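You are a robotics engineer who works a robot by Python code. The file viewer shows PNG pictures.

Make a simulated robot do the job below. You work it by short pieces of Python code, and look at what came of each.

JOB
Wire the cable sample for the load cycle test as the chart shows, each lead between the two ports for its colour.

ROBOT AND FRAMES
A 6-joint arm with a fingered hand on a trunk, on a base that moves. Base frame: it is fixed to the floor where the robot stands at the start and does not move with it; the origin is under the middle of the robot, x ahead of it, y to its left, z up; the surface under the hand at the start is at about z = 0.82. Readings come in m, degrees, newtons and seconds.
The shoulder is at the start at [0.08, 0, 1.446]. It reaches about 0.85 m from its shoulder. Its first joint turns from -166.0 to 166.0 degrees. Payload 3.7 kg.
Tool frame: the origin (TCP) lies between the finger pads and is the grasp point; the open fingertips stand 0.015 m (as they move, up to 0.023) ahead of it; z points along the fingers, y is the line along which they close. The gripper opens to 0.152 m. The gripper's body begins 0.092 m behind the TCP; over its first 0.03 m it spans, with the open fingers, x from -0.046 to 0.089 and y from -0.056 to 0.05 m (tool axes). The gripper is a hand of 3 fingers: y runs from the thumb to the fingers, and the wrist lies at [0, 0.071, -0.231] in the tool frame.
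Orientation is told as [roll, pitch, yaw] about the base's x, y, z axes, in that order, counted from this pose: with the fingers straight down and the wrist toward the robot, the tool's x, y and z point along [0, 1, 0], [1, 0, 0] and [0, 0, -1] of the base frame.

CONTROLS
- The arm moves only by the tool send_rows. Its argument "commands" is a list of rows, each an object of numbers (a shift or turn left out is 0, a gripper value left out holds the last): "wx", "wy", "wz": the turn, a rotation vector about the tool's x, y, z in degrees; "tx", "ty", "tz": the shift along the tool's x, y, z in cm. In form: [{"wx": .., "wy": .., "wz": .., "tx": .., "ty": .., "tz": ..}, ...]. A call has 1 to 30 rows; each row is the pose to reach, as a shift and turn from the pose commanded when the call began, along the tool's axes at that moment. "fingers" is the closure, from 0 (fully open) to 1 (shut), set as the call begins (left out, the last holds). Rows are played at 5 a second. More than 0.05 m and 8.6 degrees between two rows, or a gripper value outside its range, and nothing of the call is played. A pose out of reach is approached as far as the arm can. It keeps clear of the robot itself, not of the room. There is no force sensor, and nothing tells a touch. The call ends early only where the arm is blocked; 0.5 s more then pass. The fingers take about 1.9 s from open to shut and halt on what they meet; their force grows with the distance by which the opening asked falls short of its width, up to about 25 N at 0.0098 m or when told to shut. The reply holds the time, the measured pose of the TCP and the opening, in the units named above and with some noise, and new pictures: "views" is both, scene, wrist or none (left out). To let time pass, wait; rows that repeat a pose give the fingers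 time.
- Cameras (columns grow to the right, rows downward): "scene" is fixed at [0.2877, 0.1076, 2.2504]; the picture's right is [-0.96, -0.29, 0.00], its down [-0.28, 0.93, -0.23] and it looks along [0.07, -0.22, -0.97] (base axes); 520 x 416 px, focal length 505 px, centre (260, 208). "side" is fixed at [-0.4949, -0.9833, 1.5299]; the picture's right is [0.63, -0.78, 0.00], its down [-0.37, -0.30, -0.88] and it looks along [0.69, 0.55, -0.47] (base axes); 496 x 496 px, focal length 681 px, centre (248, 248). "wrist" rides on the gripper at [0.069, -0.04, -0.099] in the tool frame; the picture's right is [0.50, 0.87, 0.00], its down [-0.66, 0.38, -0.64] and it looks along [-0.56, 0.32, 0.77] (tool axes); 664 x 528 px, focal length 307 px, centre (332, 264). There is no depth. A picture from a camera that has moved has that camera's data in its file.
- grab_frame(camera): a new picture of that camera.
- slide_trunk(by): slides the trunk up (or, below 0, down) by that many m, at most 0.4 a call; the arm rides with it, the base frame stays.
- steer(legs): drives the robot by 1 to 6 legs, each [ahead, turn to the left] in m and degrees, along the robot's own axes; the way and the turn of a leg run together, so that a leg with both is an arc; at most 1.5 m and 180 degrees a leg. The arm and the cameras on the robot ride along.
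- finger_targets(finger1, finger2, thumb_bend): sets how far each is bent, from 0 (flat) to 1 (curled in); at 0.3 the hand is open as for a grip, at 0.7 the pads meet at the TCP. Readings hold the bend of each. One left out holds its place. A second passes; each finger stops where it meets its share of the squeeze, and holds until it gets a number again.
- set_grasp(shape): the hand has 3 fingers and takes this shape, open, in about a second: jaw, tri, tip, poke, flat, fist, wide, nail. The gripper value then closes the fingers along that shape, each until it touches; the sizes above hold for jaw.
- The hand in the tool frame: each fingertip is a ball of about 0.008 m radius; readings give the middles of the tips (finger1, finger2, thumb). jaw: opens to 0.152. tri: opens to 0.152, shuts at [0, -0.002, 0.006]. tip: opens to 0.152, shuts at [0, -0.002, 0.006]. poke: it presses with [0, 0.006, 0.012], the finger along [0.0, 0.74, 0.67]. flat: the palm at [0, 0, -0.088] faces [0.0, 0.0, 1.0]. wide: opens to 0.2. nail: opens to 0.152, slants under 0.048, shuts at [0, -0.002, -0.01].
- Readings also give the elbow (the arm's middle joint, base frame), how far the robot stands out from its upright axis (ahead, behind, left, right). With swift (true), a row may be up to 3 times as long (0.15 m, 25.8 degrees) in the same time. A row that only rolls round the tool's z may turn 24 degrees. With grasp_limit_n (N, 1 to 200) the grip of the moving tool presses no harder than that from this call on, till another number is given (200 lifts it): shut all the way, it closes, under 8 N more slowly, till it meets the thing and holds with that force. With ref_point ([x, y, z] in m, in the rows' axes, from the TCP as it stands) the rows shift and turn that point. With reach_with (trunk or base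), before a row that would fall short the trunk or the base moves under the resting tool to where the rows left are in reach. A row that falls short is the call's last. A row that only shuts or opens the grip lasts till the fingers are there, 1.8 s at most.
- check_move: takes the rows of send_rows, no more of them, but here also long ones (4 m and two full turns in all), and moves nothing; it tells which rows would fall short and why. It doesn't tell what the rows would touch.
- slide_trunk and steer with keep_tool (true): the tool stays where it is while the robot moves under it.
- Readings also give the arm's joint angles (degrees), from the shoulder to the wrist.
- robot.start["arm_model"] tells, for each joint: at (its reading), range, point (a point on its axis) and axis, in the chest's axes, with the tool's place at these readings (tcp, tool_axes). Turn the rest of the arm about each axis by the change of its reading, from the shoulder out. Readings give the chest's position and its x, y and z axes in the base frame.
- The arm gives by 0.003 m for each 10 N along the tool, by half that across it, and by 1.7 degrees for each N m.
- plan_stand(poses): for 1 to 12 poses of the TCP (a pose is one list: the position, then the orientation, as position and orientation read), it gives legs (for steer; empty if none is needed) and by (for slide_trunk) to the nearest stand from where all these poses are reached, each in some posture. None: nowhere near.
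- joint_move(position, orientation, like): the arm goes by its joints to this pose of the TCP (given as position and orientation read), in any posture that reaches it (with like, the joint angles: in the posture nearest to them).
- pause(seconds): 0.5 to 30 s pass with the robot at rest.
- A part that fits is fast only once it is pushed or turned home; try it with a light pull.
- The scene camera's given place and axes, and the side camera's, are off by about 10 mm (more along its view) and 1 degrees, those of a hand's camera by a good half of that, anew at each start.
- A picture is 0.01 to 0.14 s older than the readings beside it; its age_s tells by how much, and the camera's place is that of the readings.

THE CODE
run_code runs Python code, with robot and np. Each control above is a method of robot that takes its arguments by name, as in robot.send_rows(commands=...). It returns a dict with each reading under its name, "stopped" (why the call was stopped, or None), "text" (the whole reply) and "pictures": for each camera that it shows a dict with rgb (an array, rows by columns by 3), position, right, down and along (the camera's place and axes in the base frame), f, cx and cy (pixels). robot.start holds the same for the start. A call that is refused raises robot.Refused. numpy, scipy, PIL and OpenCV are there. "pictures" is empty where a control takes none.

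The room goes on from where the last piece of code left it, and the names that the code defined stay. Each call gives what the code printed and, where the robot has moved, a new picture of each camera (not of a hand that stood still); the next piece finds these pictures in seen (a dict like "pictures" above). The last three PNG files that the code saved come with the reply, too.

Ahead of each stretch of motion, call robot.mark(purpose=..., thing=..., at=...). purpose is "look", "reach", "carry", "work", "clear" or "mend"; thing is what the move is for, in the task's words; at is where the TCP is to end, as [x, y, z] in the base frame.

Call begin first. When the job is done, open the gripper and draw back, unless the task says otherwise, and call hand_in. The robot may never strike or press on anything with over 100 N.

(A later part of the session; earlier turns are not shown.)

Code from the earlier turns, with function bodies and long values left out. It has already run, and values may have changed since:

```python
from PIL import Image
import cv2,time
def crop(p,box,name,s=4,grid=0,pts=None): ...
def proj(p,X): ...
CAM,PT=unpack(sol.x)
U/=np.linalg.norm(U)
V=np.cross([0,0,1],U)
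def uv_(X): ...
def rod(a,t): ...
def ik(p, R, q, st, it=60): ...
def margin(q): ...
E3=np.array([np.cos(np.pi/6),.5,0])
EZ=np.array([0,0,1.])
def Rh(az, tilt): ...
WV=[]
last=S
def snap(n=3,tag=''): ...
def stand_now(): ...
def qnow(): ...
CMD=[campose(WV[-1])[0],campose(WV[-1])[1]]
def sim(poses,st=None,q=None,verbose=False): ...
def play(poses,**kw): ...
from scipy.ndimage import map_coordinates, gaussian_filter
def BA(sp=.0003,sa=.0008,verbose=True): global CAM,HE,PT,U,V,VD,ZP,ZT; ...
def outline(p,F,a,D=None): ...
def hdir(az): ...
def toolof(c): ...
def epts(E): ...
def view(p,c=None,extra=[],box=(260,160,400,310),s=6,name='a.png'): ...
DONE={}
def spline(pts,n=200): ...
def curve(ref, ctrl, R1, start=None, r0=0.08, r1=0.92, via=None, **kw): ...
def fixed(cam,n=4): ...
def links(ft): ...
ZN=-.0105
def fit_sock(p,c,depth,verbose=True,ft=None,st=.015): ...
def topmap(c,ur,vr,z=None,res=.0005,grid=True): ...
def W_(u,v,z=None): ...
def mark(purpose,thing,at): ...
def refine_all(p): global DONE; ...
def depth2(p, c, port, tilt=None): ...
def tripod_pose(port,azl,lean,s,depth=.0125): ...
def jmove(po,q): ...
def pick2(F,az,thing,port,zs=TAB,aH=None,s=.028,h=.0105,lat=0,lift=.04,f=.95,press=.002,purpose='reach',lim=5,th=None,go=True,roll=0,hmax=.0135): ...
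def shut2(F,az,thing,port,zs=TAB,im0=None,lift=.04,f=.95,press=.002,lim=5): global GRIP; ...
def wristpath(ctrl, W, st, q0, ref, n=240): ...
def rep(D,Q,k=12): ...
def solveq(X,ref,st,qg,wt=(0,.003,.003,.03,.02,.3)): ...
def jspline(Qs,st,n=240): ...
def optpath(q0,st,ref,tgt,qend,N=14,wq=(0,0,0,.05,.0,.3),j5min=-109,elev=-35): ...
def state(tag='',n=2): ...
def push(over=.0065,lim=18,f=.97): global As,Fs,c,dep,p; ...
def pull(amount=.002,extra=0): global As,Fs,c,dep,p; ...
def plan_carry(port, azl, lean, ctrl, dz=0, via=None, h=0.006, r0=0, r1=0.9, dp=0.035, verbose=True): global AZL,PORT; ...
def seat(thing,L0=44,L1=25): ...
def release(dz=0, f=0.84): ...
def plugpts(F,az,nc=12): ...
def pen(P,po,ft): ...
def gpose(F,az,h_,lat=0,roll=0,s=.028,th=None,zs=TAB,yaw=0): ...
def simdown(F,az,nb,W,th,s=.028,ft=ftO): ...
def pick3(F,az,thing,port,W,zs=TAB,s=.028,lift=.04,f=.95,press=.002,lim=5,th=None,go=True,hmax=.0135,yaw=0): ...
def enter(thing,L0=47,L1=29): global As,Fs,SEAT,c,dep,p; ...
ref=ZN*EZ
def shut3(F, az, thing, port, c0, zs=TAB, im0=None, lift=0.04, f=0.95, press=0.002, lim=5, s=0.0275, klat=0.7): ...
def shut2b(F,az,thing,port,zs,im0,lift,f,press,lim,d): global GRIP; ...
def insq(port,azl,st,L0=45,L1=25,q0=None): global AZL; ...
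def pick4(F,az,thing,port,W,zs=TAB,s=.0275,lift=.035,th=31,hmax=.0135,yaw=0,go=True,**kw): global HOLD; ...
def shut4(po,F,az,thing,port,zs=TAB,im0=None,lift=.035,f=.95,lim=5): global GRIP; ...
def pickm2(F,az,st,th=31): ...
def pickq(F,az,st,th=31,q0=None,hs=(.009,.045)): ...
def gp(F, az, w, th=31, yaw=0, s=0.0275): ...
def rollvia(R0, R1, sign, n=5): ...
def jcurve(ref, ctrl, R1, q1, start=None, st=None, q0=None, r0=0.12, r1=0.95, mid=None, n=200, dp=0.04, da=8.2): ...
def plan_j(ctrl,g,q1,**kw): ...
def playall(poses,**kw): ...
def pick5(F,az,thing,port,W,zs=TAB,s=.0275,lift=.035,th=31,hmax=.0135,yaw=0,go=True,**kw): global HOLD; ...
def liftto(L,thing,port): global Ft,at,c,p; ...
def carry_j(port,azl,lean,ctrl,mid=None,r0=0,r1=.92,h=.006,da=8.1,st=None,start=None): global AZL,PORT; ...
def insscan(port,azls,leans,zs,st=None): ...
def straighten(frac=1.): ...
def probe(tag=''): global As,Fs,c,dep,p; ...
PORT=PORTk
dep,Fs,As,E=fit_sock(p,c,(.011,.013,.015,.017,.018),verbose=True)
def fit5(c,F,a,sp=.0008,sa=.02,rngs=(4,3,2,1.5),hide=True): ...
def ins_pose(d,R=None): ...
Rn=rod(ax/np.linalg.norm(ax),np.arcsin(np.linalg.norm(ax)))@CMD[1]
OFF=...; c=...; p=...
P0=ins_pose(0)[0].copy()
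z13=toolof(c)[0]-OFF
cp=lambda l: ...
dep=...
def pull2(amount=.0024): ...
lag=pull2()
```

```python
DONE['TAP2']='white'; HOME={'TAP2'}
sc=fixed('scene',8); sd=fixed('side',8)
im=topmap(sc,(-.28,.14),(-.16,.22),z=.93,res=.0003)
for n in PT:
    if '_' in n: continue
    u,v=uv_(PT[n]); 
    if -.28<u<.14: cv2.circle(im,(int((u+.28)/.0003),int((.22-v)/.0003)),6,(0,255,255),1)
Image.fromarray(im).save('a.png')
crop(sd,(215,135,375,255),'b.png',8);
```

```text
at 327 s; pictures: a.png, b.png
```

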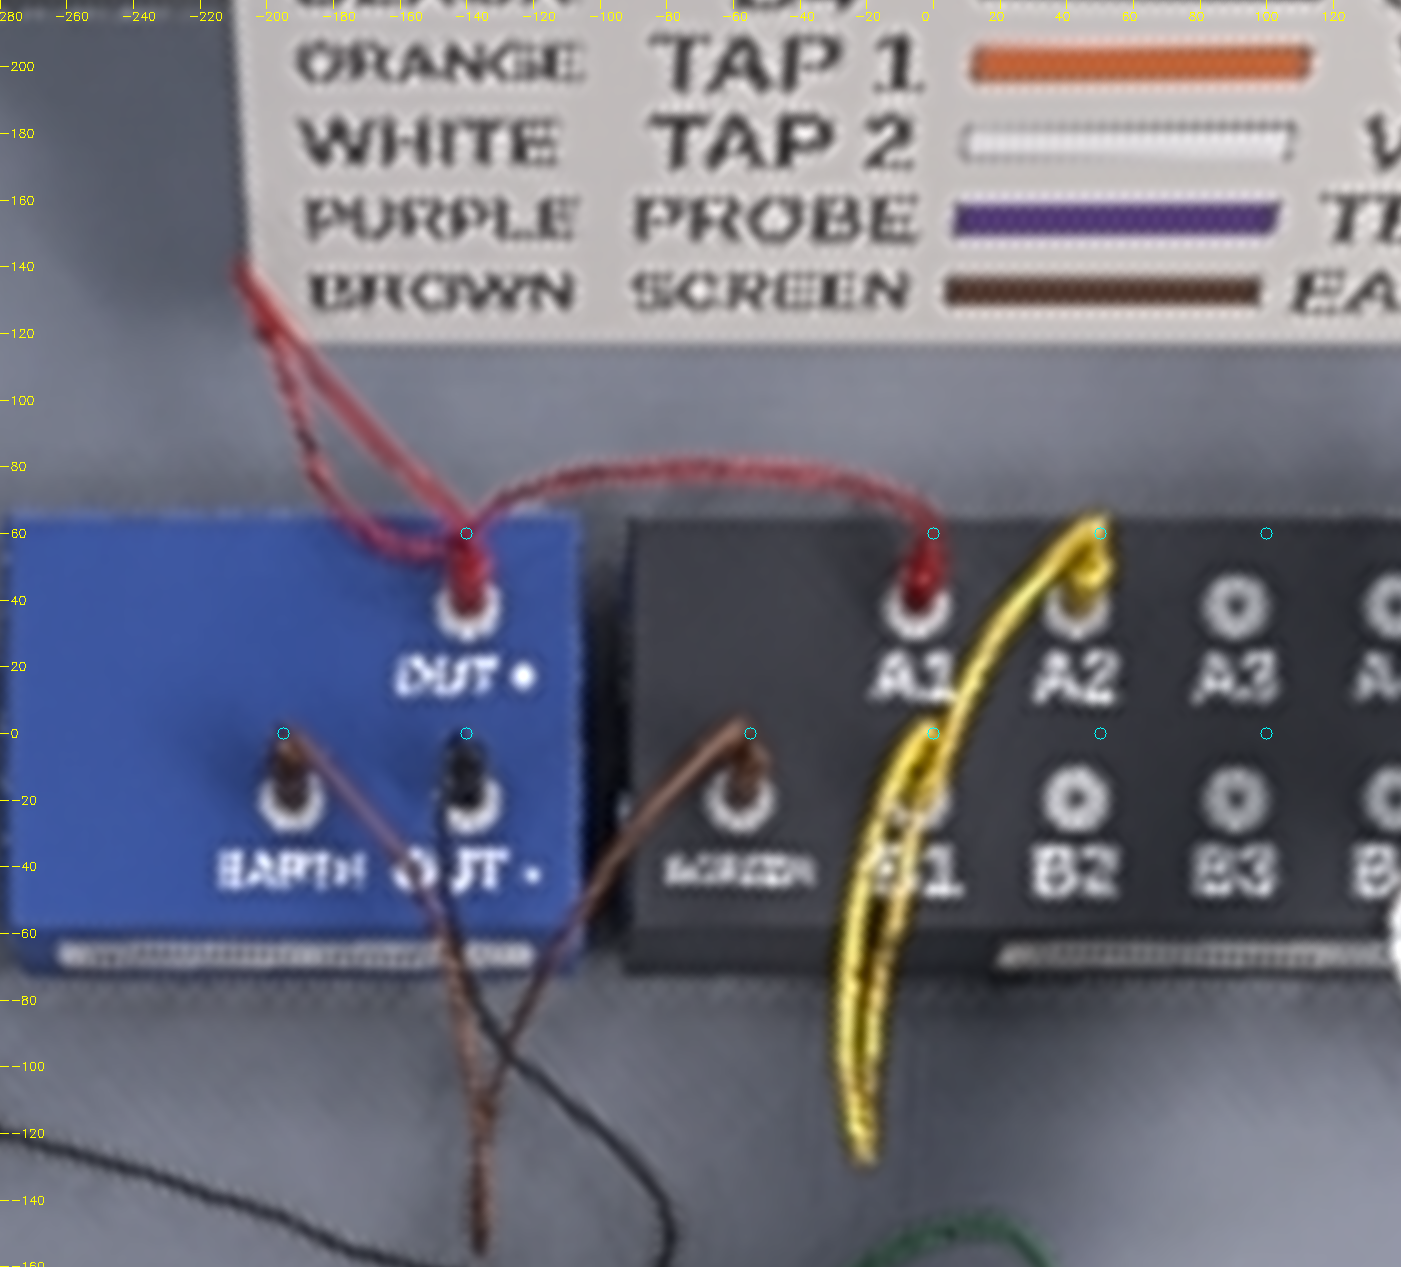

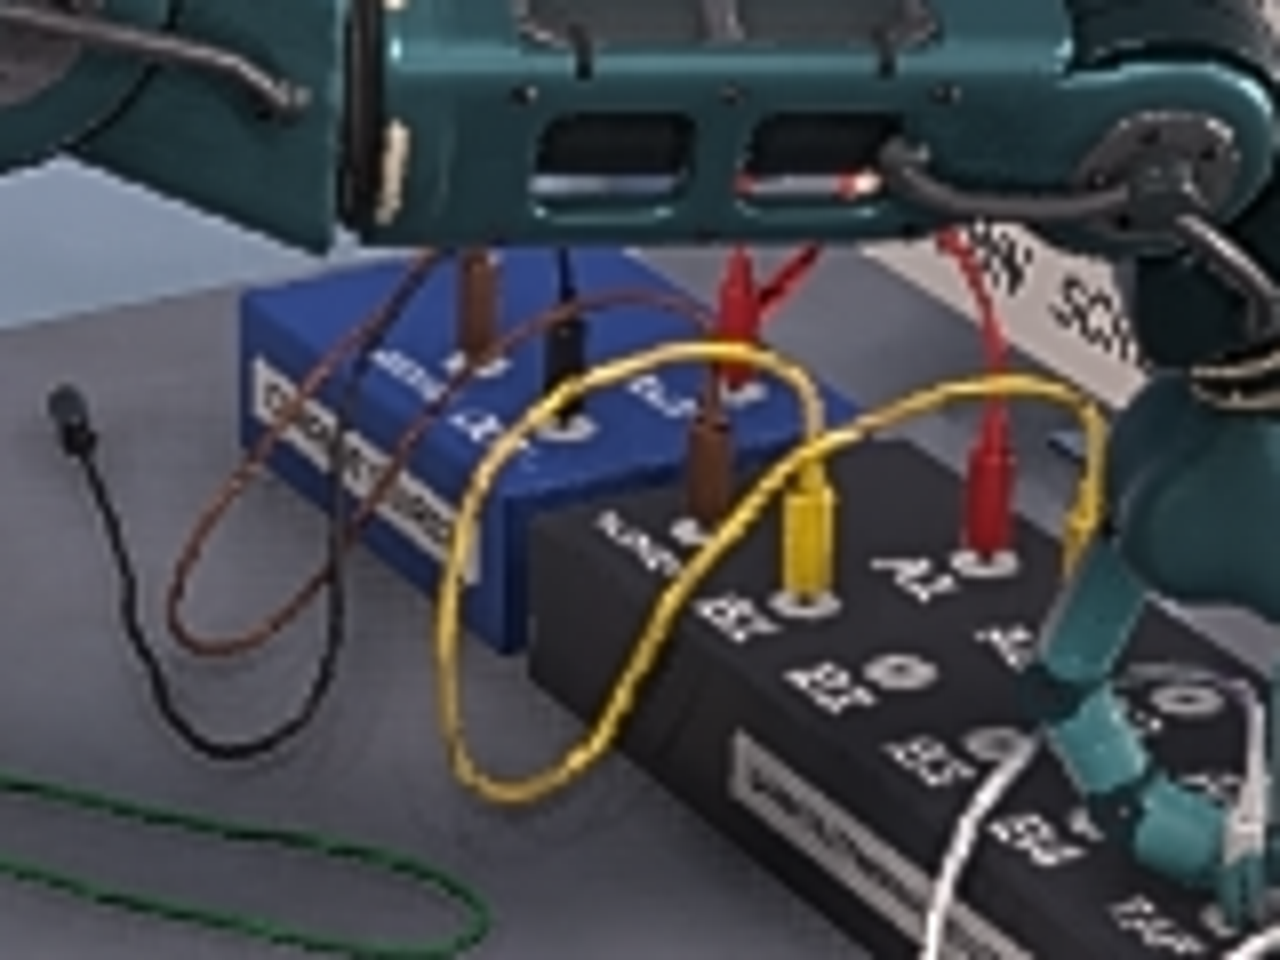

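```python
def m2w(x,y): return W_(-.28+x*.0003,.22-y*.0003,.93)      # pixel of the last top map -> point on the z=.93 plane
def onray(X,z): C=sc['position']; return C+(X-C)*(z-C[2])/(X[2]-C[2])
traces={'A2':[(1100,522),(1070,545),(1020,600),(985,665),(950,735),(925,810),(905,890),(885,980),(872,1070),(865,1150)],
'B1':[(930,728),(905,755),(878,820),(858,900),(845,1000),(848,1090),(862,1150)],
'A1':[(932,530),(900,498),(820,475),(720,466),(620,470),(540,487),(490,518),(440,548),(390,545),(340,510),(312,455),(295,390),(268,325),(243,268)],
'OUT+':[(465,520),(420,475),(360,405),(300,335),(243,268)],
'SCREEN':[(742,728),(700,755),(650,815),(600,885),(560,955),(520,1030),(490,1100)],
'EARTH':[(292,735),(330,772),(385,835),(430,905),(455,985),(470,1060),(482,1130)],
'OUT-':[(462,735),(445,790),(442,870),(455,950),(480,1015),(520,1065)]}
def colscore(rgb,col):
    r,g,b=[rgb[...,i].astype(float) for i in range(3)]
    if col=='yellow': return np.clip((np.minimum(r,g*1.2)-b-20)/50,0,1)
    if col=='red': return np.clip((r-np.maximum(g,b)*1.7-5)/30,0,1)
    if col=='brown': return np.clip((r-b-8)/20,0,1)*np.clip((r-g-6)/12,0,1)*np.clip((g*2.4-r)/15,0,1)
views=[sd]+[refine_all(WV[i]) for i in (129,130,133,134,135,len(WV)-1)]
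CAB={}
for n,tr in traces.items():
    col=DONE[n]
    if col=='black': continue
    zs=np.arange(.822,.975,.002); S_=[]
    maps_=[gaussian_filter(colscore(v['rgb'],col),.8) for v in views]
    for x,y in tr:
        X=np.array([onray(m2w(x,y),z) for z in zs]); s=0
        for v,m in zip(views,maps_):
            q=proj(v,X)-.5; ok=((X-v['position'])@v['along']>.02); s=s+map_coordinates(m,[q[:,1],q[:,0]],order=1)*ok*(2 if v is sd else 1)
        S_.append(s)
    S_=np.array(S_); print(n,[[(round(zs[i],3),round(s[i],1)) for i in np.argsort(-s*(np.r_[True,s[1:]>=s[:-1]]&np.r_[s[:-1]>s[1:],True]))[:2]] for s in S_])
```

```text
A2 [[(np.float64(0.938), np.float64(2.8)), (np.float64(0.882), np.float64(0.3))], [(np.float64(0.946), np.float64(2.6)), (np.float64(0.908), np.float64(2.5))], [(np.float64(0.944), np.float64(3.4)), (np.float64(0.88), np.float64(2.0))], [(np.float64(0.936), np.float64(4.2)), (np.float64(0.89), np.float64(0.0))], [(np.float64(0.948), np.float64(4.2)), (np.float64(0.926), np.float64(3.9))], [(np.float64(0.91), np.float64(6.4)), (np.float64(0.952), np.float64(3.3))], [(np.float64(0.89), np.float64(2.7)), (np.float64(0.948), np.float64(2.6))], [(np.float64(0.858), np.float64(3.5)), (np.float64(0.934), np.float64(1.7))], [(np.float64(0.834), np.float64(3.9)), (np.float64(0.924), np.float64(1.5))], [(np.float64(0.858), np.float64(5.0)), (np.float64(0.84), np.float64(5.0))]]
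B1 [[(np.float64(0.944), np.float64(5.2)), (np.float64(0.93), np.float64(3.8))], [(np.float64(0.948), np.float64(5.0)), (np.float64(0.908), np.float64(5.0))], [(np.float64(0.906), np.float64(4.1)), (np.float64(0.952), np.float64(4.0))], [(np.float64(0.946), np.float64(4.1)), (np.float64(0.876), np.float64(1.8))], [(np.float64(0.932), np.float64(3.9)), (np.float64(0.85), np.float64(1.9))], [(np.float64(0.902), np.float64(4.5)), (np.float64(0.828), np.float64(3.0))], [(np.float64(0.858), np.float64(5.0)), (np.float64(0.838), np.float64(4.9))]]
A1 [[(np.float64(0.934), np.float64(2.1)), (np.float64(0.924), np.float64(1.2))], [(np.float64(0.952), np.float64(2.9)), (np.float64(0.938), np.float64(1.1))], [(np.float64(0.958), np.float64(2.5)), (np.float64(0.948), np.float64(0.8))], [(np.float64(0.874), np.float64(2.0)), (np.float64(0.956), np.float64(1.9))], [(np.float64(0.834), np.float64(1.6)), (np.float64(0.944), np.float64(1.5))], [(np.float64(0.928), np.float64(1.3)), (np.float64(0.948), np.float64(1.2))], [(np.float64(0.912), np.float64(1.8)), (np.float64(0.924), np.float64(0.8))], [(np.float64(0.906), np.float64(2.6)), (np.float64(0.892), np.float64(2.4))], [(np.float64(0.884), np.float64(2.1)), (np.float64(0.888), np.float64(1.9))], [(np.float64(0.878), np.float64(2.6)), (np.float64(0.892), np.float64(2.2))], [(np.float64(0.882), np.float64(1.6)), (np.float64(0.946), np.float64(1.0))], [(np.float64(0.89), np.float64(1.1)), (np.float64(0.878), np.float64(1.0))], [(np.float64(0.856), np.float64(0.2)), (np.float64(0.912), np.float64(0.0))], [(np.float64(0.912), np.float64(0.0)), (np.float64(0.948), np.float64(0.0))]]
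OUT+ [[(np.float64(0.906), np.float64(1.4)), (np.float64(0.922), np.float64(0.9))], [(np.float64(0.904), np.float64(1.3)), (np.float64(0.946), np.float64(1.2))], [(np.float64(0.95), np.float64(1.1)), (np.float64(0.892), np.float64(0.7))], [(np.float64(0.918), np.float64(0.0)), (np.float64(0.948), np.float64(0.0))], [(np.float64(0.912), np.float64(0.0)), (np.float64(0.948), np.float64(0.0))]]
SCREEN [[(np.float64(0.92), np.float64(4.1)), (np.float64(0.934), np.float64(3.9))], [(np.float64(0.876), np.float64(3.0)), (np.float64(0.944), np.float64(2.9))], [(np.float64(0.904), np.float64(3.4)), (np.float64(0.94), np.float64(2.2))], [(np.float64(0.946), np.float64(3.5)), (np.float64(0.886), np.float64(2.3))], [(np.float64(0.868), np.float64(3.2)), (np.float64(0.942), np.float64(1.9))], [(np.float64(0.872), np.float64(2.9)), (np.float64(0.932), np.float64(1.6))], [(np.float64(0.846), np.float64(2.0)), (np.float64(0.922), np.float64(1.3))]]
EARTH [[(np.float64(0.854), np.float64(1.8)), (np.float64(0.91), np.float64(1.2))], [(np.float64(0.912), np.float64(3.5)), (np.float64(0.934), np.float64(2.7))], [(np.float64(0.858), np.float64(3.6)), (np.float64(0.896), np.float64(2.6))], [(np.float64(0.878), np.float64(2.0)), (np.float64(0.848), np.float64(1.8))], [(np.float64(0.866), np.float64(2.5)), (np.float64(0.94), np.float64(1.6))], [(np.float64(0.83), np.float64(1.9)), (np.float64(0.928), np.float64(1.5))], [(np.float64(0.838), np.float64(1.7)), (np.float64(0.916), np.float64(1.5))]]
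at 327 s; pictures: none, as the robot has not moved
```

```python
hz={'A2':[.938,.946,.944,.936,.926,.910,.890,.858,.834,.84],'B1':[.940,.948,.952,.946,.932,.902,.858],'A1':[.934,.952,.958,.956,.944,.928,.912,.897,.884,.879,.882,.89,.905,.925],'OUT+':[.935,.952,.955,.948,.925],'SCREEN':[.934,.946,.948,.94,.925,.90,.87],'EARTH':[.934,.946,.945,.93,.905,.88,.85],'OUT-':[.936,.948,.945,.925,.895,.86]}
for n in traces: CAB[n]=spline([PT[n]+[0,0,.046]]+[onray(m2w(*xy),z) for xy,z in zip(traces[n],hz[n])],60)
def ftr(r): return np.array([E3*r,np.array([-E3[0],.5,0])*r,np.array([0,-1.,0])*r])+EZ*ZN
def handpts(ft):
    P=[];Rr=[]
    for x,y,r_ in links(ft):
        for s_ in np.linspace(0,1,6): P.append(x+(y-x)*s_); Rr.append(r_)
    for x,r_ in [((0,0,-.125),.04),((.025,.015,-.11),.02),((-.025,.015,-.11),.02),((0,-.03,-.11),.02),((.08,-.046,-.115),.022),((0,.03,-.18),.04),((0,.071,-.231),.05)]: P.append(np.array(x)); Rr.append(r_)
    return np.array(P),np.array(Rr)
HO,HC=handpts(ftr(.021)),handpts(ftr(.0118))
def Rlean(az1,lean,laz):
    # finger 1 toward az1, the hand's top leaning by lean toward laz
    return rod(np.cross(EZ,hdir(laz)),np.radians(lean))@Rh(az1,0)
def tpose(port,R,hh): X=PT[port]+[0,0,hh]; return X-R@ref,R
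def gaps(po,H,port,top=.046):
    P=H[0]@po[1].T+po[0]; r_=H[1]; dp=9; who=None
    for n in DONE:
        if n==port: continue
        w=P-PT[n]; h_=np.hypot(w[:,0],w[:,1]); d=(np.minimum(np.hypot(np.maximum(h_-.0065,0),np.maximum(w[:,2]-.035,0)),np.hypot(np.maximum(h_-.0035,0),np.maximum(w[:,2]-.049,0)))-r_).min()
        if d<dp: dp,who=d,n
    dc=9; wc=None
    for n,Cb in CAB.items():
        Cc=Cb[3:] if n==port else Cb
        d=(np.linalg.norm(P[:,None]-Cc[None],axis=2)-r_[:,None]).min()-.002
        if d<dc: dc,wc=d,n
    uvz=np.c_[(P-PT['B1'])@U,(P-PT['B1'])@V,P[:,2]]; A=np.array([.134,.891]);B=np.array([.237,1.174]); w=uvz[:,1:]-A; t=np.clip(w@(B-A)/((B-A)@(B-A)),0,1)
    dch=(np.hypot(np.linalg.norm(w-t[:,None]*(B-A),axis=1),np.maximum(np.abs(uvz[:,0]-.005)-.21,0))-r_).min()
    return dp,who,dc,wc,dch,(P[:,2]-r_).min()-ZP
def search(port,leans=(0,8,14),az1s=range(-170,50,10),top=8):
    out=[]
    for az1 in az1s:
        for lean in leans:
            for laz in ([0] if lean==0 else range(0,360,45)):
                R=Rlean(az1,lean,laz); G=[gaps(tpose(port,R,h_),HO,port) for h_ in (.029,.045,.06,.075)]+[gaps(tpose(port,R,.022),HC,port)]
                dp=min(G,key=lambda x:x[0]); dc=min(G,key=lambda x:x[2]); dch=min(x[4] for x in G)
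                sc_=min(dp[0],.012)+min(dc[2],.012)+min(dch-.015,0)*2-lean*.0003
                out.append((sc_,az1,lean,laz,round(dp[0]*1000),dp[1],round(dc[2]*1000),dc[3],round(dch*1000)))
    return sorted(out,key=lambda x:-x[0])
def reach(port,R,st,zs=(1.25,1.30,1.35,1.395,1.44,1.475)):
    res=[]; az1=np.degrees(np.arctan2(*(R@E3)[1::-1]))
    for z in zs:
        q=np.array([0,35,55,10,-70,-az1+10.]); m=99
        for h_ in (.01,.085):
            q,e=ik(*tpose(port,R,h_),q,st[:3]+(z,)); m=min(m,margin(q),q[2]-18) if e<1e-4 else -99
        res.append(int(m))
    return res
st0=stand_now(); SR={}
for port in ('A2','A1','B1','SCREEN','OUT-','OUT+','EARTH'):
    SR[port]=search(port); print(port); k=0
    for x in SR[port][:60]:
        m=reach(port,Rlean(*x[1:4]),st0)
        if max(m)>2:
            print('  ',round(x[0]*1000,1),x[1:],m); k+=1
            if k>=6: break
```

```text
A2
   13.4 (-90, 8, 135, 12, 'A1', 4, 'A2', 17) [27, 29, 13, -99, -99, -99]
   13.2 (-90, 8, 180, 13, 'A1', 4, 'A2', 16) [28, 26, 4, -99, -99, -99]
   10.7 (-90, 14, 180, 13, 'A1', 3, 'A2', 29) [30, 34, 20, -99, -99, -99]
   10.0 (-100, 8, 180, 20, 'A1', 0, 'A2', 18) [31, 32, 17, -99, -99, -99]
   10.0 (-100, 8, 135, 17, 'B1', 0, 'A2', 20) [30, 34, 21, -99, -99, -99]
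   9.6 (-80, 8, 180, 6, 'A1', 6, 'A1', 16) [24, 17, -99, -99, -99, -99]
A1
   3.0 (-40, 14, 135, 20, 'A2', -5, 'A2', 32) [11, -99, -99, -99, -99, -99]
   2.8 (-50, 14, 135, 13, 'B1', -5, 'A2', 35) [14, 10, -99, -99, -99, -99]
   0.4 (-50, 14, 180, 17, 'B1', -7, 'A2', 33) [16, -99, -99, -99, -99, -99]
   -1.2 (-40, 14, 180, 20, 'A2', -9, 'A2', 31) [6, -99, -99, -99, -99, -99]
B1
   5.2 (-100, 0, 0, 23, 'SCREEN', -7, 'B1', 59) [19, 26, 31, 29, 4, -99]
   2.6 (-100, 8, 225, 24, 'SCREEN', -7, 'A2', 64) [22, 27, 32, 31, 9, -99]
   2.6 (-100, 8, 315, 24, 'SCREEN', -7, 'A2', 42) [18, 24, 26, 3, -99, -99]
   2.6 (-100, 8, 180, 23, 'SCREEN', -7, 'A2', 75) [23, 29, 33, 37, 23, -99]
   2.5 (-90, 0, 0, 16, 'SCREEN', -10, 'A2', 56) [16, 23, 30, 23, -99, -99]
   2.2 (-100, 8, 270, 24, 'SCREEN', -7, 'A2', 50) [20, 26, 31, 18, -99, -99]
SCREEN
   20.6 (-80, 0, 0, 15, 'B1', 9, 'SCREEN', 56) [17, 23, 29, 11, -99, -99]
   18.3 (-80, 8, 90, 16, 'B1', 9, 'SCREEN', 62) [16, 22, 30, 21, -99, -99]
   18.2 (-80, 8, 45, 16, 'B1', 9, 'SCREEN', 49) [15, 21, 21, -99, -99, -99]
   18.0 (-80, 8, 135, 15, 'B1', 8, 'SCREEN', 73) [18, 24, 32, 30, 8, -99]
   16.5 (-80, 14, 90, 17, 'B1', 9, 'SCREEN', 67) [15, 22, 30, 25, -99, -99]
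   16.3 (-80, 8, 180, 14, 'B1', 7, 'A2', 73) [20, 26, 33, 29, 3, -99]
OUT-
   5.2 (-80, 14, 270, 11, 'EARTH', -2, 'OUT-', 42) [26, 20, -99, -99, -99, -99]
   4.9 (-80, 8, 270, 10, 'EARTH', -2, 'OUT-', 48) [25, 26, 7, -99, -99, -99]
   4.5 (-80, 8, 315, 9, 'EARTH', -2, 'OUT-', 39) [24, 11, -99, -99, -99, -99]
   3.3 (-80, 8, 225, 9, 'EARTH', -4, 'OUT-', 62) [26, 32, 26, 1, -99, -99]
   3.2 (-80, 0, 0, 8, 'EARTH', -5, 'OUT-', 56) [24, 30, 18, -99, -99, -99]
   2.9 (-80, 14, 225, 12, 'EARTH', -4, 'OUT-', 67) [29, 35, 30, 10, -99, -99]
OUT+
   5.4 (-50, 14, 180, 17, 'OUT-', -2, 'A1', 33) [6, -99, -99, -99, -99, -99]
EARTH
   15.9 (-80, 0, 0, 15, 'OUT-', 4, 'EARTH', 56) [30, 20, -99, -99, -99, -99]
   13.5 (-80, 8, 225, 14, 'OUT-', 4, 'EARTH', 62) [31, 31, 15, -99, -99, -99]
   13.5 (-90, 0, 0, 7, 'OUT-', 6, 'EARTH', 56) [20, 23, 7, -99, -99, -99]
   13.2 (-80, 8, 90, 16, 'OUT-', 4, 'EARTH', 63) [29, 22, -99, -99, -99, -99]
   13.0 (-80, 8, 45, 16, 'OUT-', 3, 'EARTH', 49) [16, -99, -99, -99, -99, -99]
   12.7 (-80, 8, 180, 14, 'OUT-', 3, 'EARTH', 73) [31, 35, 24, -99, -99, -99]
at 327 s; pictures: none, as the robot has not moved
```

```python
zs=(1.20,1.25,1.28,1.31,1.34)
for port in ('A1','OUT+','B1','OUT-'):
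    S_=search(port,leans=(0,7,13,18),az1s=range(-175,-25,10)); print(port); k=0; seen_=set()
    for x in S_[:330]:
        if (x[1],x[2]) in seen_: continue
        m=reach(port,Rlean(*x[1:4]),st0,zs)
        if max(m)>2:
            print('  ',round(x[0]*1000,1),x[1:],m); k+=1; seen_.add((x[1],x[2]))
            if k>=9: break
```

```text
A1
   3.7 (-45, 13, 135, 18, 'B1', -4, 'A2', 33) [8, 13, 6, -99, -99]
   3.6 (-35, 13, 135, 17, 'A2', -5, 'A2', 30) [5, -99, -99, -99, -99]
   2.4 (-55, 7, 180, 14, 'B1', -7, 'A1', 25) [14, -99, -99, -99, -99]
   1.0 (-35, 18, 135, 16, 'SCREEN', -6, 'A2', 33) [4, 9, 13, -99, -99]
   0.7 (-45, 18, 135, 15, 'B1', -6, 'A2', 35) [7, 12, 16, 16, -99]
   0.0 (-55, 13, 180, 13, 'B1', -8, 'A1', 34) [13, 18, 13, -99, -99]
   -2.1 (-55, 18, 180, 12, 'B1', -9, 'A2', 35) [14, 18, 21, 15, -99]
   -7.1 (-95, 18, 90, 0, 'B1', -2, 'A1', 18) [23, 30, 34, 28, 19]
   -7.8 (-65, 13, 225, 7, 'B1', -11, 'A1', 16) [15, -99, -99, -99, -99]
OUT+
   5.0 (-45, 13, 180, 22, 'OUT-', -3, 'A1', 31) [10, -99, -99, -99, -99]
   4.2 (-55, 13, 180, 13, 'OUT-', -4, 'A1', 34) [22, 10, -99, -99, -99]
   2.9 (-55, 18, 180, 12, 'OUT-', -4, 'A1', 35) [25, 25, 17, 0, -99]
   2.9 (-45, 18, 180, 21, 'OUT-', -4, 'A1', 33) [21, 16, 1, -99, -99]
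   1.3 (-35, 18, 180, 18, 'EARTH', -5, 'A1', 32) [16, -99, -99, -99, -99]
   0.2 (-115, 7, 180, 13, 'EARTH', -10, 'A1', 24) [3, 4, 4, 5, 5]
   -2.8 (-115, 13, 180, 10, 'OUT-', -9, 'A1', 35) [3, 4, 5, 6, 7]
   -3.5 (-65, 13, 225, 7, 'OUT-', -7, 'A1', 16) [8, -99, -99, -99, -99]
   -4.5 (-115, 0, 0, 14, 'EARTH', -9, 'A1', 11) [3, 4, 4, -99, -99]
B1
   3.5 (-95, 0, 0, 20, 'SCREEN', -8, 'A2', 57) [12, 18, 21, 26, 30]
   2.9 (-85, 0, 0, 12, 'SCREEN', -9, 'A2', 55) [10, 15, 18, 22, 26]
   2.4 (-105, 13, 270, 17, 'A1', -6, 'A2', 47) [13, 17, 19, 22, 25]
   2.2 (-105, 7, 225, 22, 'A1', -8, 'B1', 65) [15, 19, 21, 23, 26]
   1.9 (-115, 0, 0, 14, 'A1', -10, 'B1', 68) [9, 11, 12, 13, 15]
   1.4 (-35, 7, 180, 3, 'A1', 0, 'A2', 80) [-6, -2, 0, 3, 7]
   1.4 (-95, 7, 45, 20, 'SCREEN', -9, 'A2', 52) [10, 16, 20, 24, 28]
   1.1 (-115, 7, 0, 14, 'A1', -9, 'B1', 55) [9, 11, 12, 13, 14]
   1.1 (-125, 18, 135, 12, 'A1', -6, 'B1', 90) [6, 6, 6, 6, 6]
OUT-
   4.3 (-85, 7, 270, 13, 'EARTH', -6, 'OUT-', 49) [21, 26, 30, 28, 19]
   4.0 (-105, 0, 0, 15, 'SCREEN', -8, 'EARTH', 61) [8, 9, 10, 11, 13]
   4.0 (-75, 18, 270, 9, 'EARTH', 0, 'OUT-', 40) [22, 24, 16, -99, -99]
   4.0 (-85, 13, 270, 14, 'EARTH', -4, 'OUT-', 43) [22, 27, 30, 22, 10]
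   3.5 (-75, 0, 0, 5, 'EARTH', -1, 'OUT-', 56) [17, 22, 26, 26, 17]
   3.1 (-75, 13, 270, 7, 'EARTH', 0, 'OUT-', 45) [20, 25, 23, 13, -99]
   3.0 (-85, 18, 270, 16, 'EARTH', -4, 'OUT-', 38) [23, 28, 25, 16, -99]
   2.9 (-75, 7, 315, 5, 'EARTH', 0, 'OUT-', 42) [18, 23, 17, 2, -99]
   2.8 (-95, 0, 0, 20, 'EARTH', -9, 'OUT-', 57) [16, 18, 20, 22, 23]
at 327 s; pictures: none, as the robot has not moved
```

```python
HO=handpts(ftr(.0195))
def search2(port,az1s,leans,lazs,zs,n=5,wl=.00025):
    out=[]
    for az1 in az1s:
        for lean in leans:
            for laz in ([0] if lean==0 else lazs):
                R=Rlean(az1,lean,laz); G=[gaps(tpose(port,R,h_),HO,port) for h_ in (.029,.04,.05,.06,.075)]+[gaps(tpose(port,R,.022),HC,port)]
                dp=min(G,key=lambda x:x[0]); dc=min(G,key=lambda x:x[2]); dch=min(x[4] for x in G)
                out.append((min(dp[0],.008)+min(dc[2],.008)+min(dch-.015,0)*2-lean*wl,az1,lean,laz,round(dp[0]*1000),dp[1],round(dc[2]*1000),dc[3],round(dch*1000)))
    out.sort(key=lambda x:-x[0]); print(port,zs); k=0
    for x in out[:120]:
        m=reach(port,Rlean(*x[1:4]),st0,zs)
        if max(m)>2:
            print('  ',round(x[0]*1000,1),x[1:],m); k+=1
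            if k>=n: break
search2('B1',range(-50,-15,5),(0,7,11,15),range(110,230,20),(1.28,1.31,1.34,1.37,1.395))
search2('A2',range(-100,-75,5),(0,5,9,13),range(110,230,20),(1.25,1.28,1.31,1.34))
search2('A1',range(-65,-25,5),(5,9,13,17),range(90,210,20),(1.22,1.25,1.28,1.31))
search2('OUT+',range(-70,-30,5),(9,13,17),range(130,230,20),(1.22,1.25,1.28,1.31))
search2('OUT-',list(range(-90,-25,5)),(0,6,12),range(130,330,30),(1.22,1.25,1.28,1.31))
search2('EARTH',list(range(-90,-60,5)),(0,6),range(130,330,30),(1.22,1.25,1.28,1.31),n=3)
search2('SCREEN',list(range(-90,-60,5)),(0,6),range(130,330,30),(1.22,1.25,1.28,1.31),n=3)
```

```text
B1 (1.28, 1.31, 1.34, 1.37, 1.395)
   3.4 (-30, 15, 170, 7, 'A1', 0, 'B1', 89) [0, 2, 6, 10, 6]
   3.1 (-30, 15, 150, 7, 'A1', 0, 'B1', 89) [-1, 1, 5, 10, 13]
   2.5 (-30, 15, 190, 6, 'A1', 1, 'B1', 86) [0, 2, 6, 6, -99]
   2.5 (-35, 7, 170, 4, 'A1', 0, 'A2', 81) [0, 3, 7, -99, -99]
   2.3 (-35, 11, 190, 5, 'SCREEN', 0, 'A2', 83) [0, 4, 7, -99, -99]
A2 (1.25, 1.28, 1.31, 1.34)
   10.1 (-85, 9, 130, 8, 'A1', 4, 'A2', 18) [25, 29, 25, 15]
   9.9 (-80, 13, 210, 8, 'A1', 5, 'A2', 17) [25, 17, 0, -99]
   9.9 (-85, 9, 150, 9, 'A1', 4, 'A2', 20) [26, 29, 26, 16]
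   9.9 (-85, 9, 190, 10, 'A1', 4, 'A2', 16) [26, 26, 18, -4]
   9.8 (-85, 9, 170, 9, 'A1', 4, 'A2', 19) [26, 30, 23, 12]
A1 (1.22, 1.25, 1.28, 1.31)
   0.7 (-45, 9, 150, 21, 'B1', -5, 'A2', 30) [9, -99, -99, -99]
   0.7 (-45, 9, 170, 21, 'B1', -5, 'A2', 29) [5, -99, -99, -99]
   0.2 (-35, 13, 130, 17, 'A2', -5, 'A2', 31) [8, -99, -99, -99]
   -0.2 (-40, 13, 130, 20, 'A2', -5, 'A2', 32) [9, 8, -99, -99]
   -0.2 (-50, 9, 170, 17, 'B1', -6, 'A1', 31) [13, 3, -99, -99]
OUT+ (1.22, 1.25, 1.28, 1.31)
   1.4 (-45, 13, 170, 21, 'OUT-', -3, 'A1', 33) [7, -99, -99, -99]
   1.1 (-45, 13, 150, 19, 'OUT-', -4, 'A1', 34) [5, -99, -99, -99]
   0.5 (-45, 17, 190, 22, 'OUT-', -3, 'A1', 33) [15, 4, -99, -99]
   0.4 (-50, 13, 150, 15, 'OUT-', -4, 'A1', 35) [14, 3, -99, -99]
   0.2 (-50, 13, 170, 17, 'OUT-', -5, 'A1', 34) [15, 4, -99, -99]
OUT- (1.22, 1.25, 1.28, 1.31)
   4.3 (-80, 6, 280, 9, 'EARTH', -2, 'OUT-', 48) [21, 24, 28, 23]
   3.9 (-75, 0, 0, 5, 'EARTH', -1, 'OUT-', 56) [19, 22, 26, 26]
   3.8 (-80, 6, 310, 9, 'EARTH', -3, 'OUT-', 44) [21, 24, 24, 16]
   3.6 (-75, 6, 310, 6, 'EARTH', -1, 'OUT-', 45) [20, 23, 20, 10]
   3.6 (-75, 6, 280, 6, 'EARTH', -1, 'OUT-', 49) [20, 23, 27, 19]
EARTH (1.22, 1.25, 1.28, 1.31)
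   12.7 (-90, 0, 0, 8, 'OUT-', 5, 'EARTH', 56) [19, 20, 22, 23]
   12.0 (-85, 0, 0, 11, 'OUT-', 4, 'EARTH', 55) [24, 25, 27, 21]
   11.5 (-90, 6, 130, 7, 'OUT-', 6, 'EARTH', 68) [20, 21, 22, 24]
SCREEN (1.22, 1.25, 1.28, 1.31)
   15.2 (-80, 0, 0, 15, 'B1', 7, 'SCREEN', 56) [13, 17, 20, 24]
   14.6 (-75, 0, 0, 13, 'A1', 7, 'SCREEN', 56) [12, 15, 19, 22]
   14.5 (-85, 0, 0, 11, 'B1', 6, 'A2', 55) [15, 18, 22, 26]
at 327 s; pictures: none, as the robot has not moved
```

```python
def hop(port,R,hh=.0295,dz=0,top=.098,side=None,q1=None,verbose=True,up=True):
    # from the present pose: straight up, across above the cords, straight down round the plug (the trunk does dz of the descent)
    t0=CMD[0]+CMD[1]@ref; t1=PT[port]+[0,0,hh]-OFF; zt=ZP+top-OFF[2]; side=np.zeros(3) if side is None else side
    zend=t1[2]-dz; a=np.r_[t0[:2],max(zt,t0[2])]; b=np.r_[(t1+side)[:2],max(zt,zend)]
    d=b-a; L=np.linalg.norm(d); e=d/L; k=min(.014,L*.25); pts=[]
    if t0[2]<zt-.02: pts+=[t0+(a-t0)*t for t in np.linspace(0,1-.012/(a-t0)[2],6)]
    else: pts+=[t0]
    n0=len(pts); m=max(2,int(L/.012)); pts+=[a+e*(k+(L-2*k)*t)+[0,0,.003] for t in np.linspace(0,1,m)]; n1=len(pts)
    if zend<b[2]-.02: pts+=[np.r_[(t1+side*min(1,(1-t)*2))[:2],b[2]-.012+(zend-b[2]+.012)*t] for t in np.linspace(0,1,6)]
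    else: pts+=[np.r_[(t1+side)[:2],zend]]
    cs=np.r_[0,np.cumsum(np.linalg.norm(np.diff(pts,axis=0),axis=1))]; r0=max(0,cs[n0-1]-.004)/cs[-1]; r1=min(1,(cs[min(n1,len(cs)-1)]+.004)/cs[-1])
    poses=curve(ref,pts[1:],R,r0=r0,r1=r1,dp=.028,da=7.8)
    o=sim(poses); G=[gaps((P[0]+OFF,P[1]),HO,port if i>len(poses)//2 else PORT) for i,P in enumerate(poses)]
    if verbose: print('rows',len(poses),'ik',o[:,6].max().round(1),'margin',o[:,7].min().round(1),'end',o[-1,:6].round(0),'\n plugs',[round(x[0]*1000) for x in G],'\n cords',[round(x[2]*1000) for x in G],'chart',round(min(x[4] for x in G)*1000))
    return poses,o
def letgo(f=.845):
    lag=toolof(c)[0]-CMD[0]-OFF
    play([(CMD[0]+lag*[0,0,1],CMD[1])]*2,fingers=f,grasp_limit_n=200)
def around(port,g=(.012,.0137,.016)):
    global p,c,OFF,PORT,dep,Fs,As
    PORT=port; p,c=state('around',3); t_,R_=toolof(c); OFF=t_-CMD[0]
    dep,Fs,As,E=fit_sock(p,c,g,verbose=False); ft=np.array(last['fingertips']); tips=ft@R_.T+t_; A_=[];b_=[]
    for X,f_ in zip(tips,ft):
        w=X-Fs; w=w-(w@As)*As; n=w/np.linalg.norm(w); inw=-R_@(f_*[1,1,0])/np.hypot(f_[0],f_[1]); k=-(inw@n)
        A_.append(list(n[:2])+[-k]); b_.append(.0125-np.linalg.norm(w)+0*k)
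    rs=np.hypot(ft[:,0],ft[:,1]); A_=np.array(A_); b_=np.array(b_)-A_[:,2]*(rs-rs.mean())
    d=np.linalg.solve(A_,b_); sm=(Fs-tips.mean(0))@As
    print('depth %.1f tilt'%(dep*1000),np.degrees(As[:2]).round(1),'n',len(E[0]),'shift',(d[:2]*1000).round(1),'s %.1f'%(sm*1000),c['used'])
    box=(265,160,415,320); Image.fromarray(np.hstack([view(p,extra=outline(c,Fs,As)+epts(E),box=box,s=5,name=None),crop(p,box,None,5)])).save('a.png')
    return np.r_[d[:2],0]
R=Rlean(-30,15,155); CMDk=[CMD[0].copy(),CMD[1].copy()]
OFF=np.array([.0003,.001,.0022]); poses,o=hop('B1',R); print(o[::2].round(0))
```

```text
rows 20 ik 0.0 margin 14.2 end [  0.  46.  39.  36. -89.  59.] 
 plugs [75, 85, 104, 120, 113, 97, 84, 71, 64, 59, 60, 61, 63, 58, 57, 54, 40, 20, 10, 7] 
 cords [132, 137, 139, 130, 111, 95, 80, 65, 53, 44, 37, 34, 34, 28, 22, 19, 8, 1, 4, 7] chart 75
[[  19.   41.   50.   20.  -56.  153.    0.   19.]
 [  18.   41.   63.   17.  -67.  158.    0.   14.]
 [  16.   39.   67.   23.  -72.  146.    0.   26.]
 [  14.   39.   68.   29.  -76.  133.    0.   39.]
 [  12.   39.   68.   33.  -81.  120.    0.   34.]
 [   9.   39.   67.   37.  -87.  108.    0.   28.]
 [   7.   40.   65.   38.  -92.   96.    0.   23.]
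 [   4.   42.   62.   39.  -97.   84.    0.   18.]
 [   1.   44.   57.   37. -101.   70.    0.   14.]
 [   0.   45.   44.   36.  -92.   61.    0.   23.]]
at 327 s; pictures: none, as the robot has not moved
```

```python
OFF=np.array([.0008,.0012,.0025]); mark('clear','white lead',CMD[0]+[0,0,.075]); letgo()
OFF=np.array([.0003,.001,.0022]); poses,o=hop('B1',R,verbose=False)
mark('reach','yellow lead plug in B1, to press it home',poses[-1][0]); r=play(poses); d=around('B1')
```

```text
around err [-0.1  0.4  1.5] [-0.23 -0.07  0.02] h [89.5 81.4 82.2] r [20.4 20.  21.4] z [-10.2 -10.3 -10.6] 8
depth 13.3 tilt [-0.4 -0.7] n 48 shift [0.8 0.7] s 23.3 [('SCREEN', 32), ('B1', 16), ('B2', 30), ('B3', 60), ('B4', 60), ('TAP2', 37), ('A1', 42), ('A3', 27)]
at 333 s; pictures: scene, wrist, side, a.png
```

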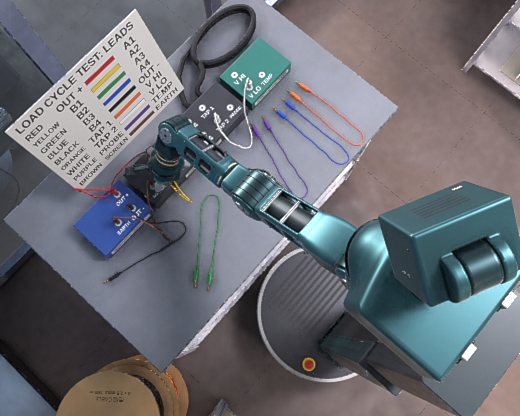

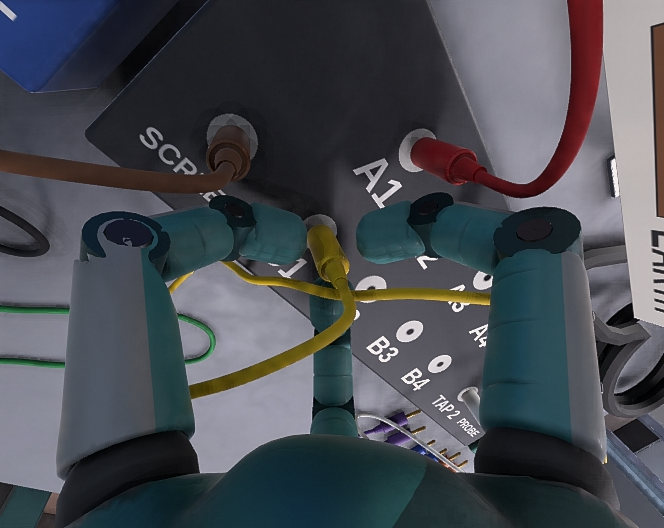

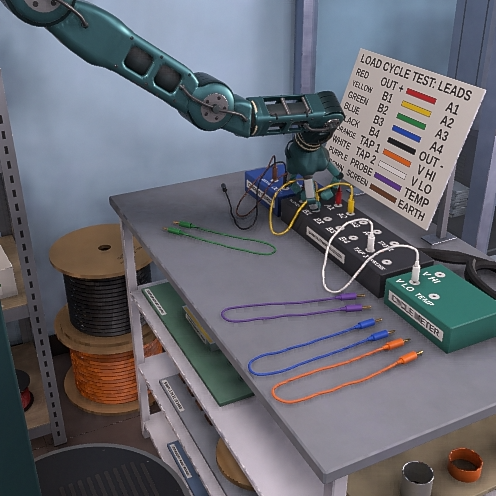

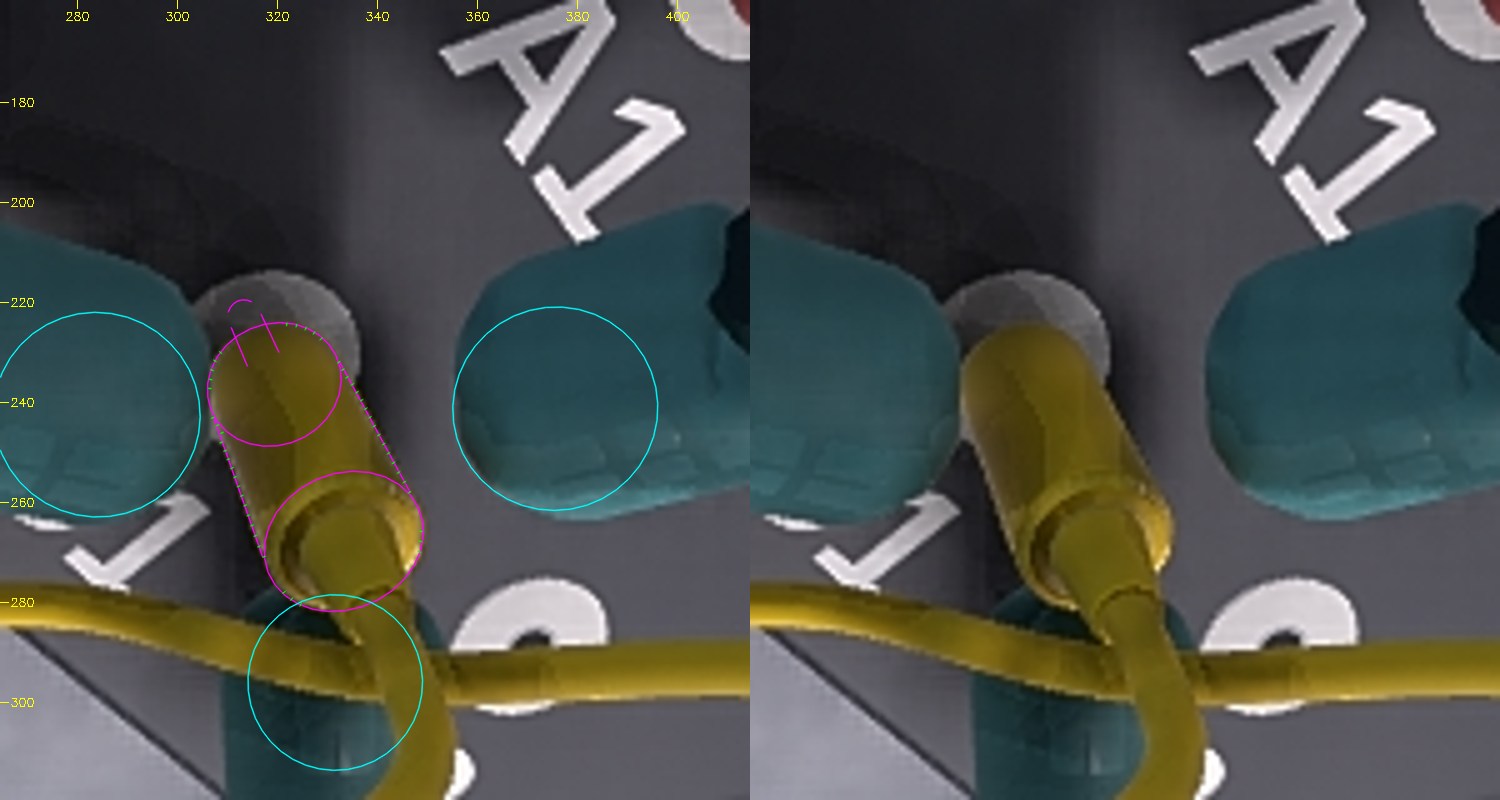

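```python
def press(d,thing,dzs=0,total=.0285,lim=24,kc=.15):
    global dep
    mark('work',thing,CMD[0]-[0,0,.005])
    play([(CMD[0]+d+[0,0,dzs],CMD[1])]*2,fingers=1.,grasp_limit_n=lim)
    P0=CMD[0].copy(); e=(P0-[.0618,-.0156,0] if stand_now() is None else P0-np.r_[stand_now()[:2],0])*[1,1,0]; e/=np.linalg.norm(e); D_=total-dep
    n=int(np.ceil(D_/.0035)); free=max(0,.0125-dep)
    play([(P0-[0,0,D_*k/n]-e*kc*min(.009,max(0,D_*k/n-free)),CMD[1]) for k in range(1,n+1)])
    return probe2('press')
def probe2(tag,g=(.0137,.016,.0185)):
    global p,c,dep,Fs,As
    p=snap(2,tag); c=refine_all(p); t_,R_=toolof(c); lag=(t_-CMD[0]-OFF)*1000
    dep,Fs,As,E=fit_sock(p,c,g,verbose=False); tips=np.array(last['fingertips'])@R_.T+t_
    print(tag,'hand z %.1f'%(t_[2]*1000),'lag',lag.round(1),'depth %.1f'%(dep*1000),'tilt',np.degrees(As[:2]).round(1),'s',((Fs-tips)@As*1000).round(1),'dist',(np.linalg.norm(np.cross(tips-Fs,As),axis=1)*1000).round(1),len(E[0]))
    box=(265,160,415,320); Image.fromarray(np.hstack([view(p,extra=outline(c,Fs,As)+epts(E),box=box,s=5,name=None),crop(p,box,None,5)])).save('a.png')
    return lag
def pull2(amount=.0024):
    lag=toolof(c)[0]-CMD[0]-OFF; po0=(CMD[0].copy(),CMD[1].copy())
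    play([(po0[0]+lag*.5,po0[1]),(po0[0]+lag*[.8,.8,1]+[0,0,amount+.0003],po0[1])]); return probe2('pull')
print(toolof(c)[0][2])
lag=press(d,'yellow lead plug in B1',dzs=.001)
```

```text
0.8946706283966479
press hand z 890.3 lag [0.2 0.2 9.8] depth 16.2 tilt [ 0.2 -2.5] s [24.9 20.  22.8] dist [10.4 14.4 11.8] 17
at 335 s; pictures: scene, wrist, side, a.png
```

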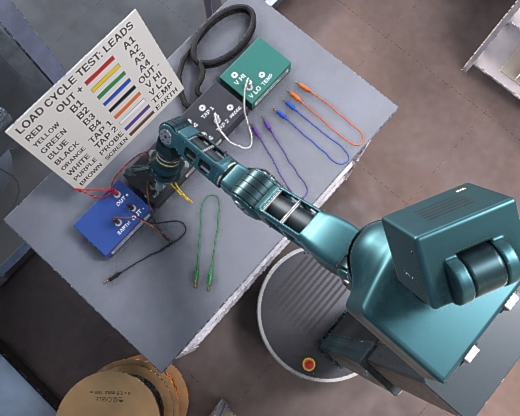

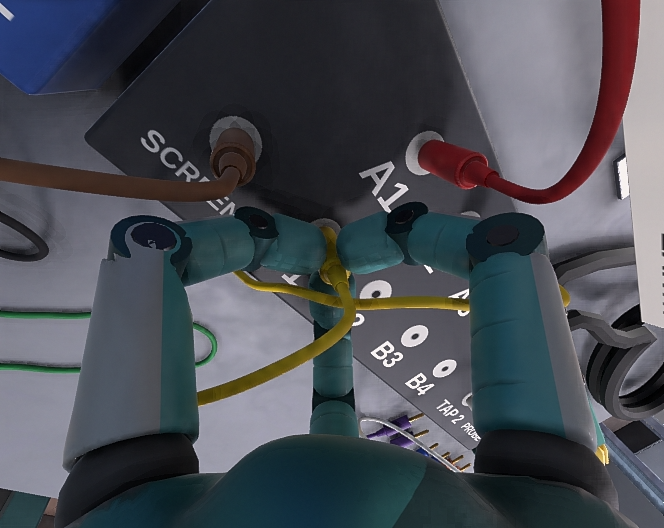

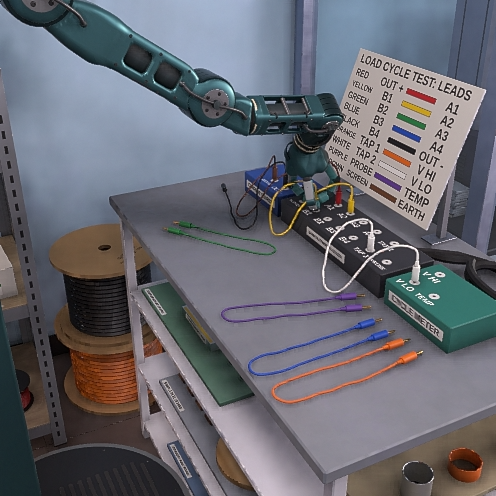

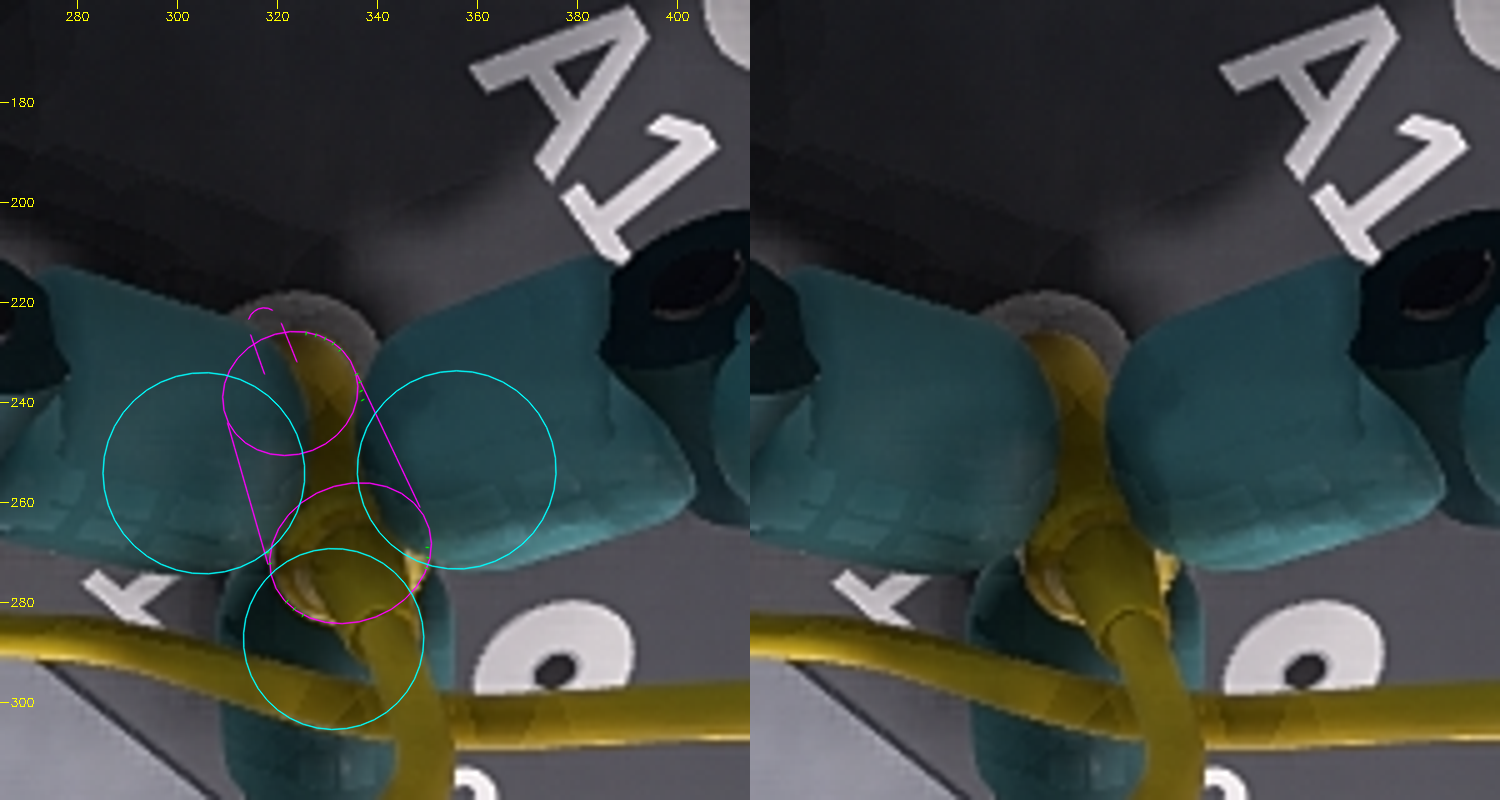

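```python
play([(CMD[0]-[0,0,.003],CMD[1])]); lag=probe2('press')
```

```text
press hand z 888.6 lag [ 0.3  0.2 11.1] depth 17.5 tilt [ 0.1 -2.7] s [24.5 19.4 22.3] dist [10.4 14.4 11.8] 17
at 336 s; pictures: scene, wrist, side, a.png
```

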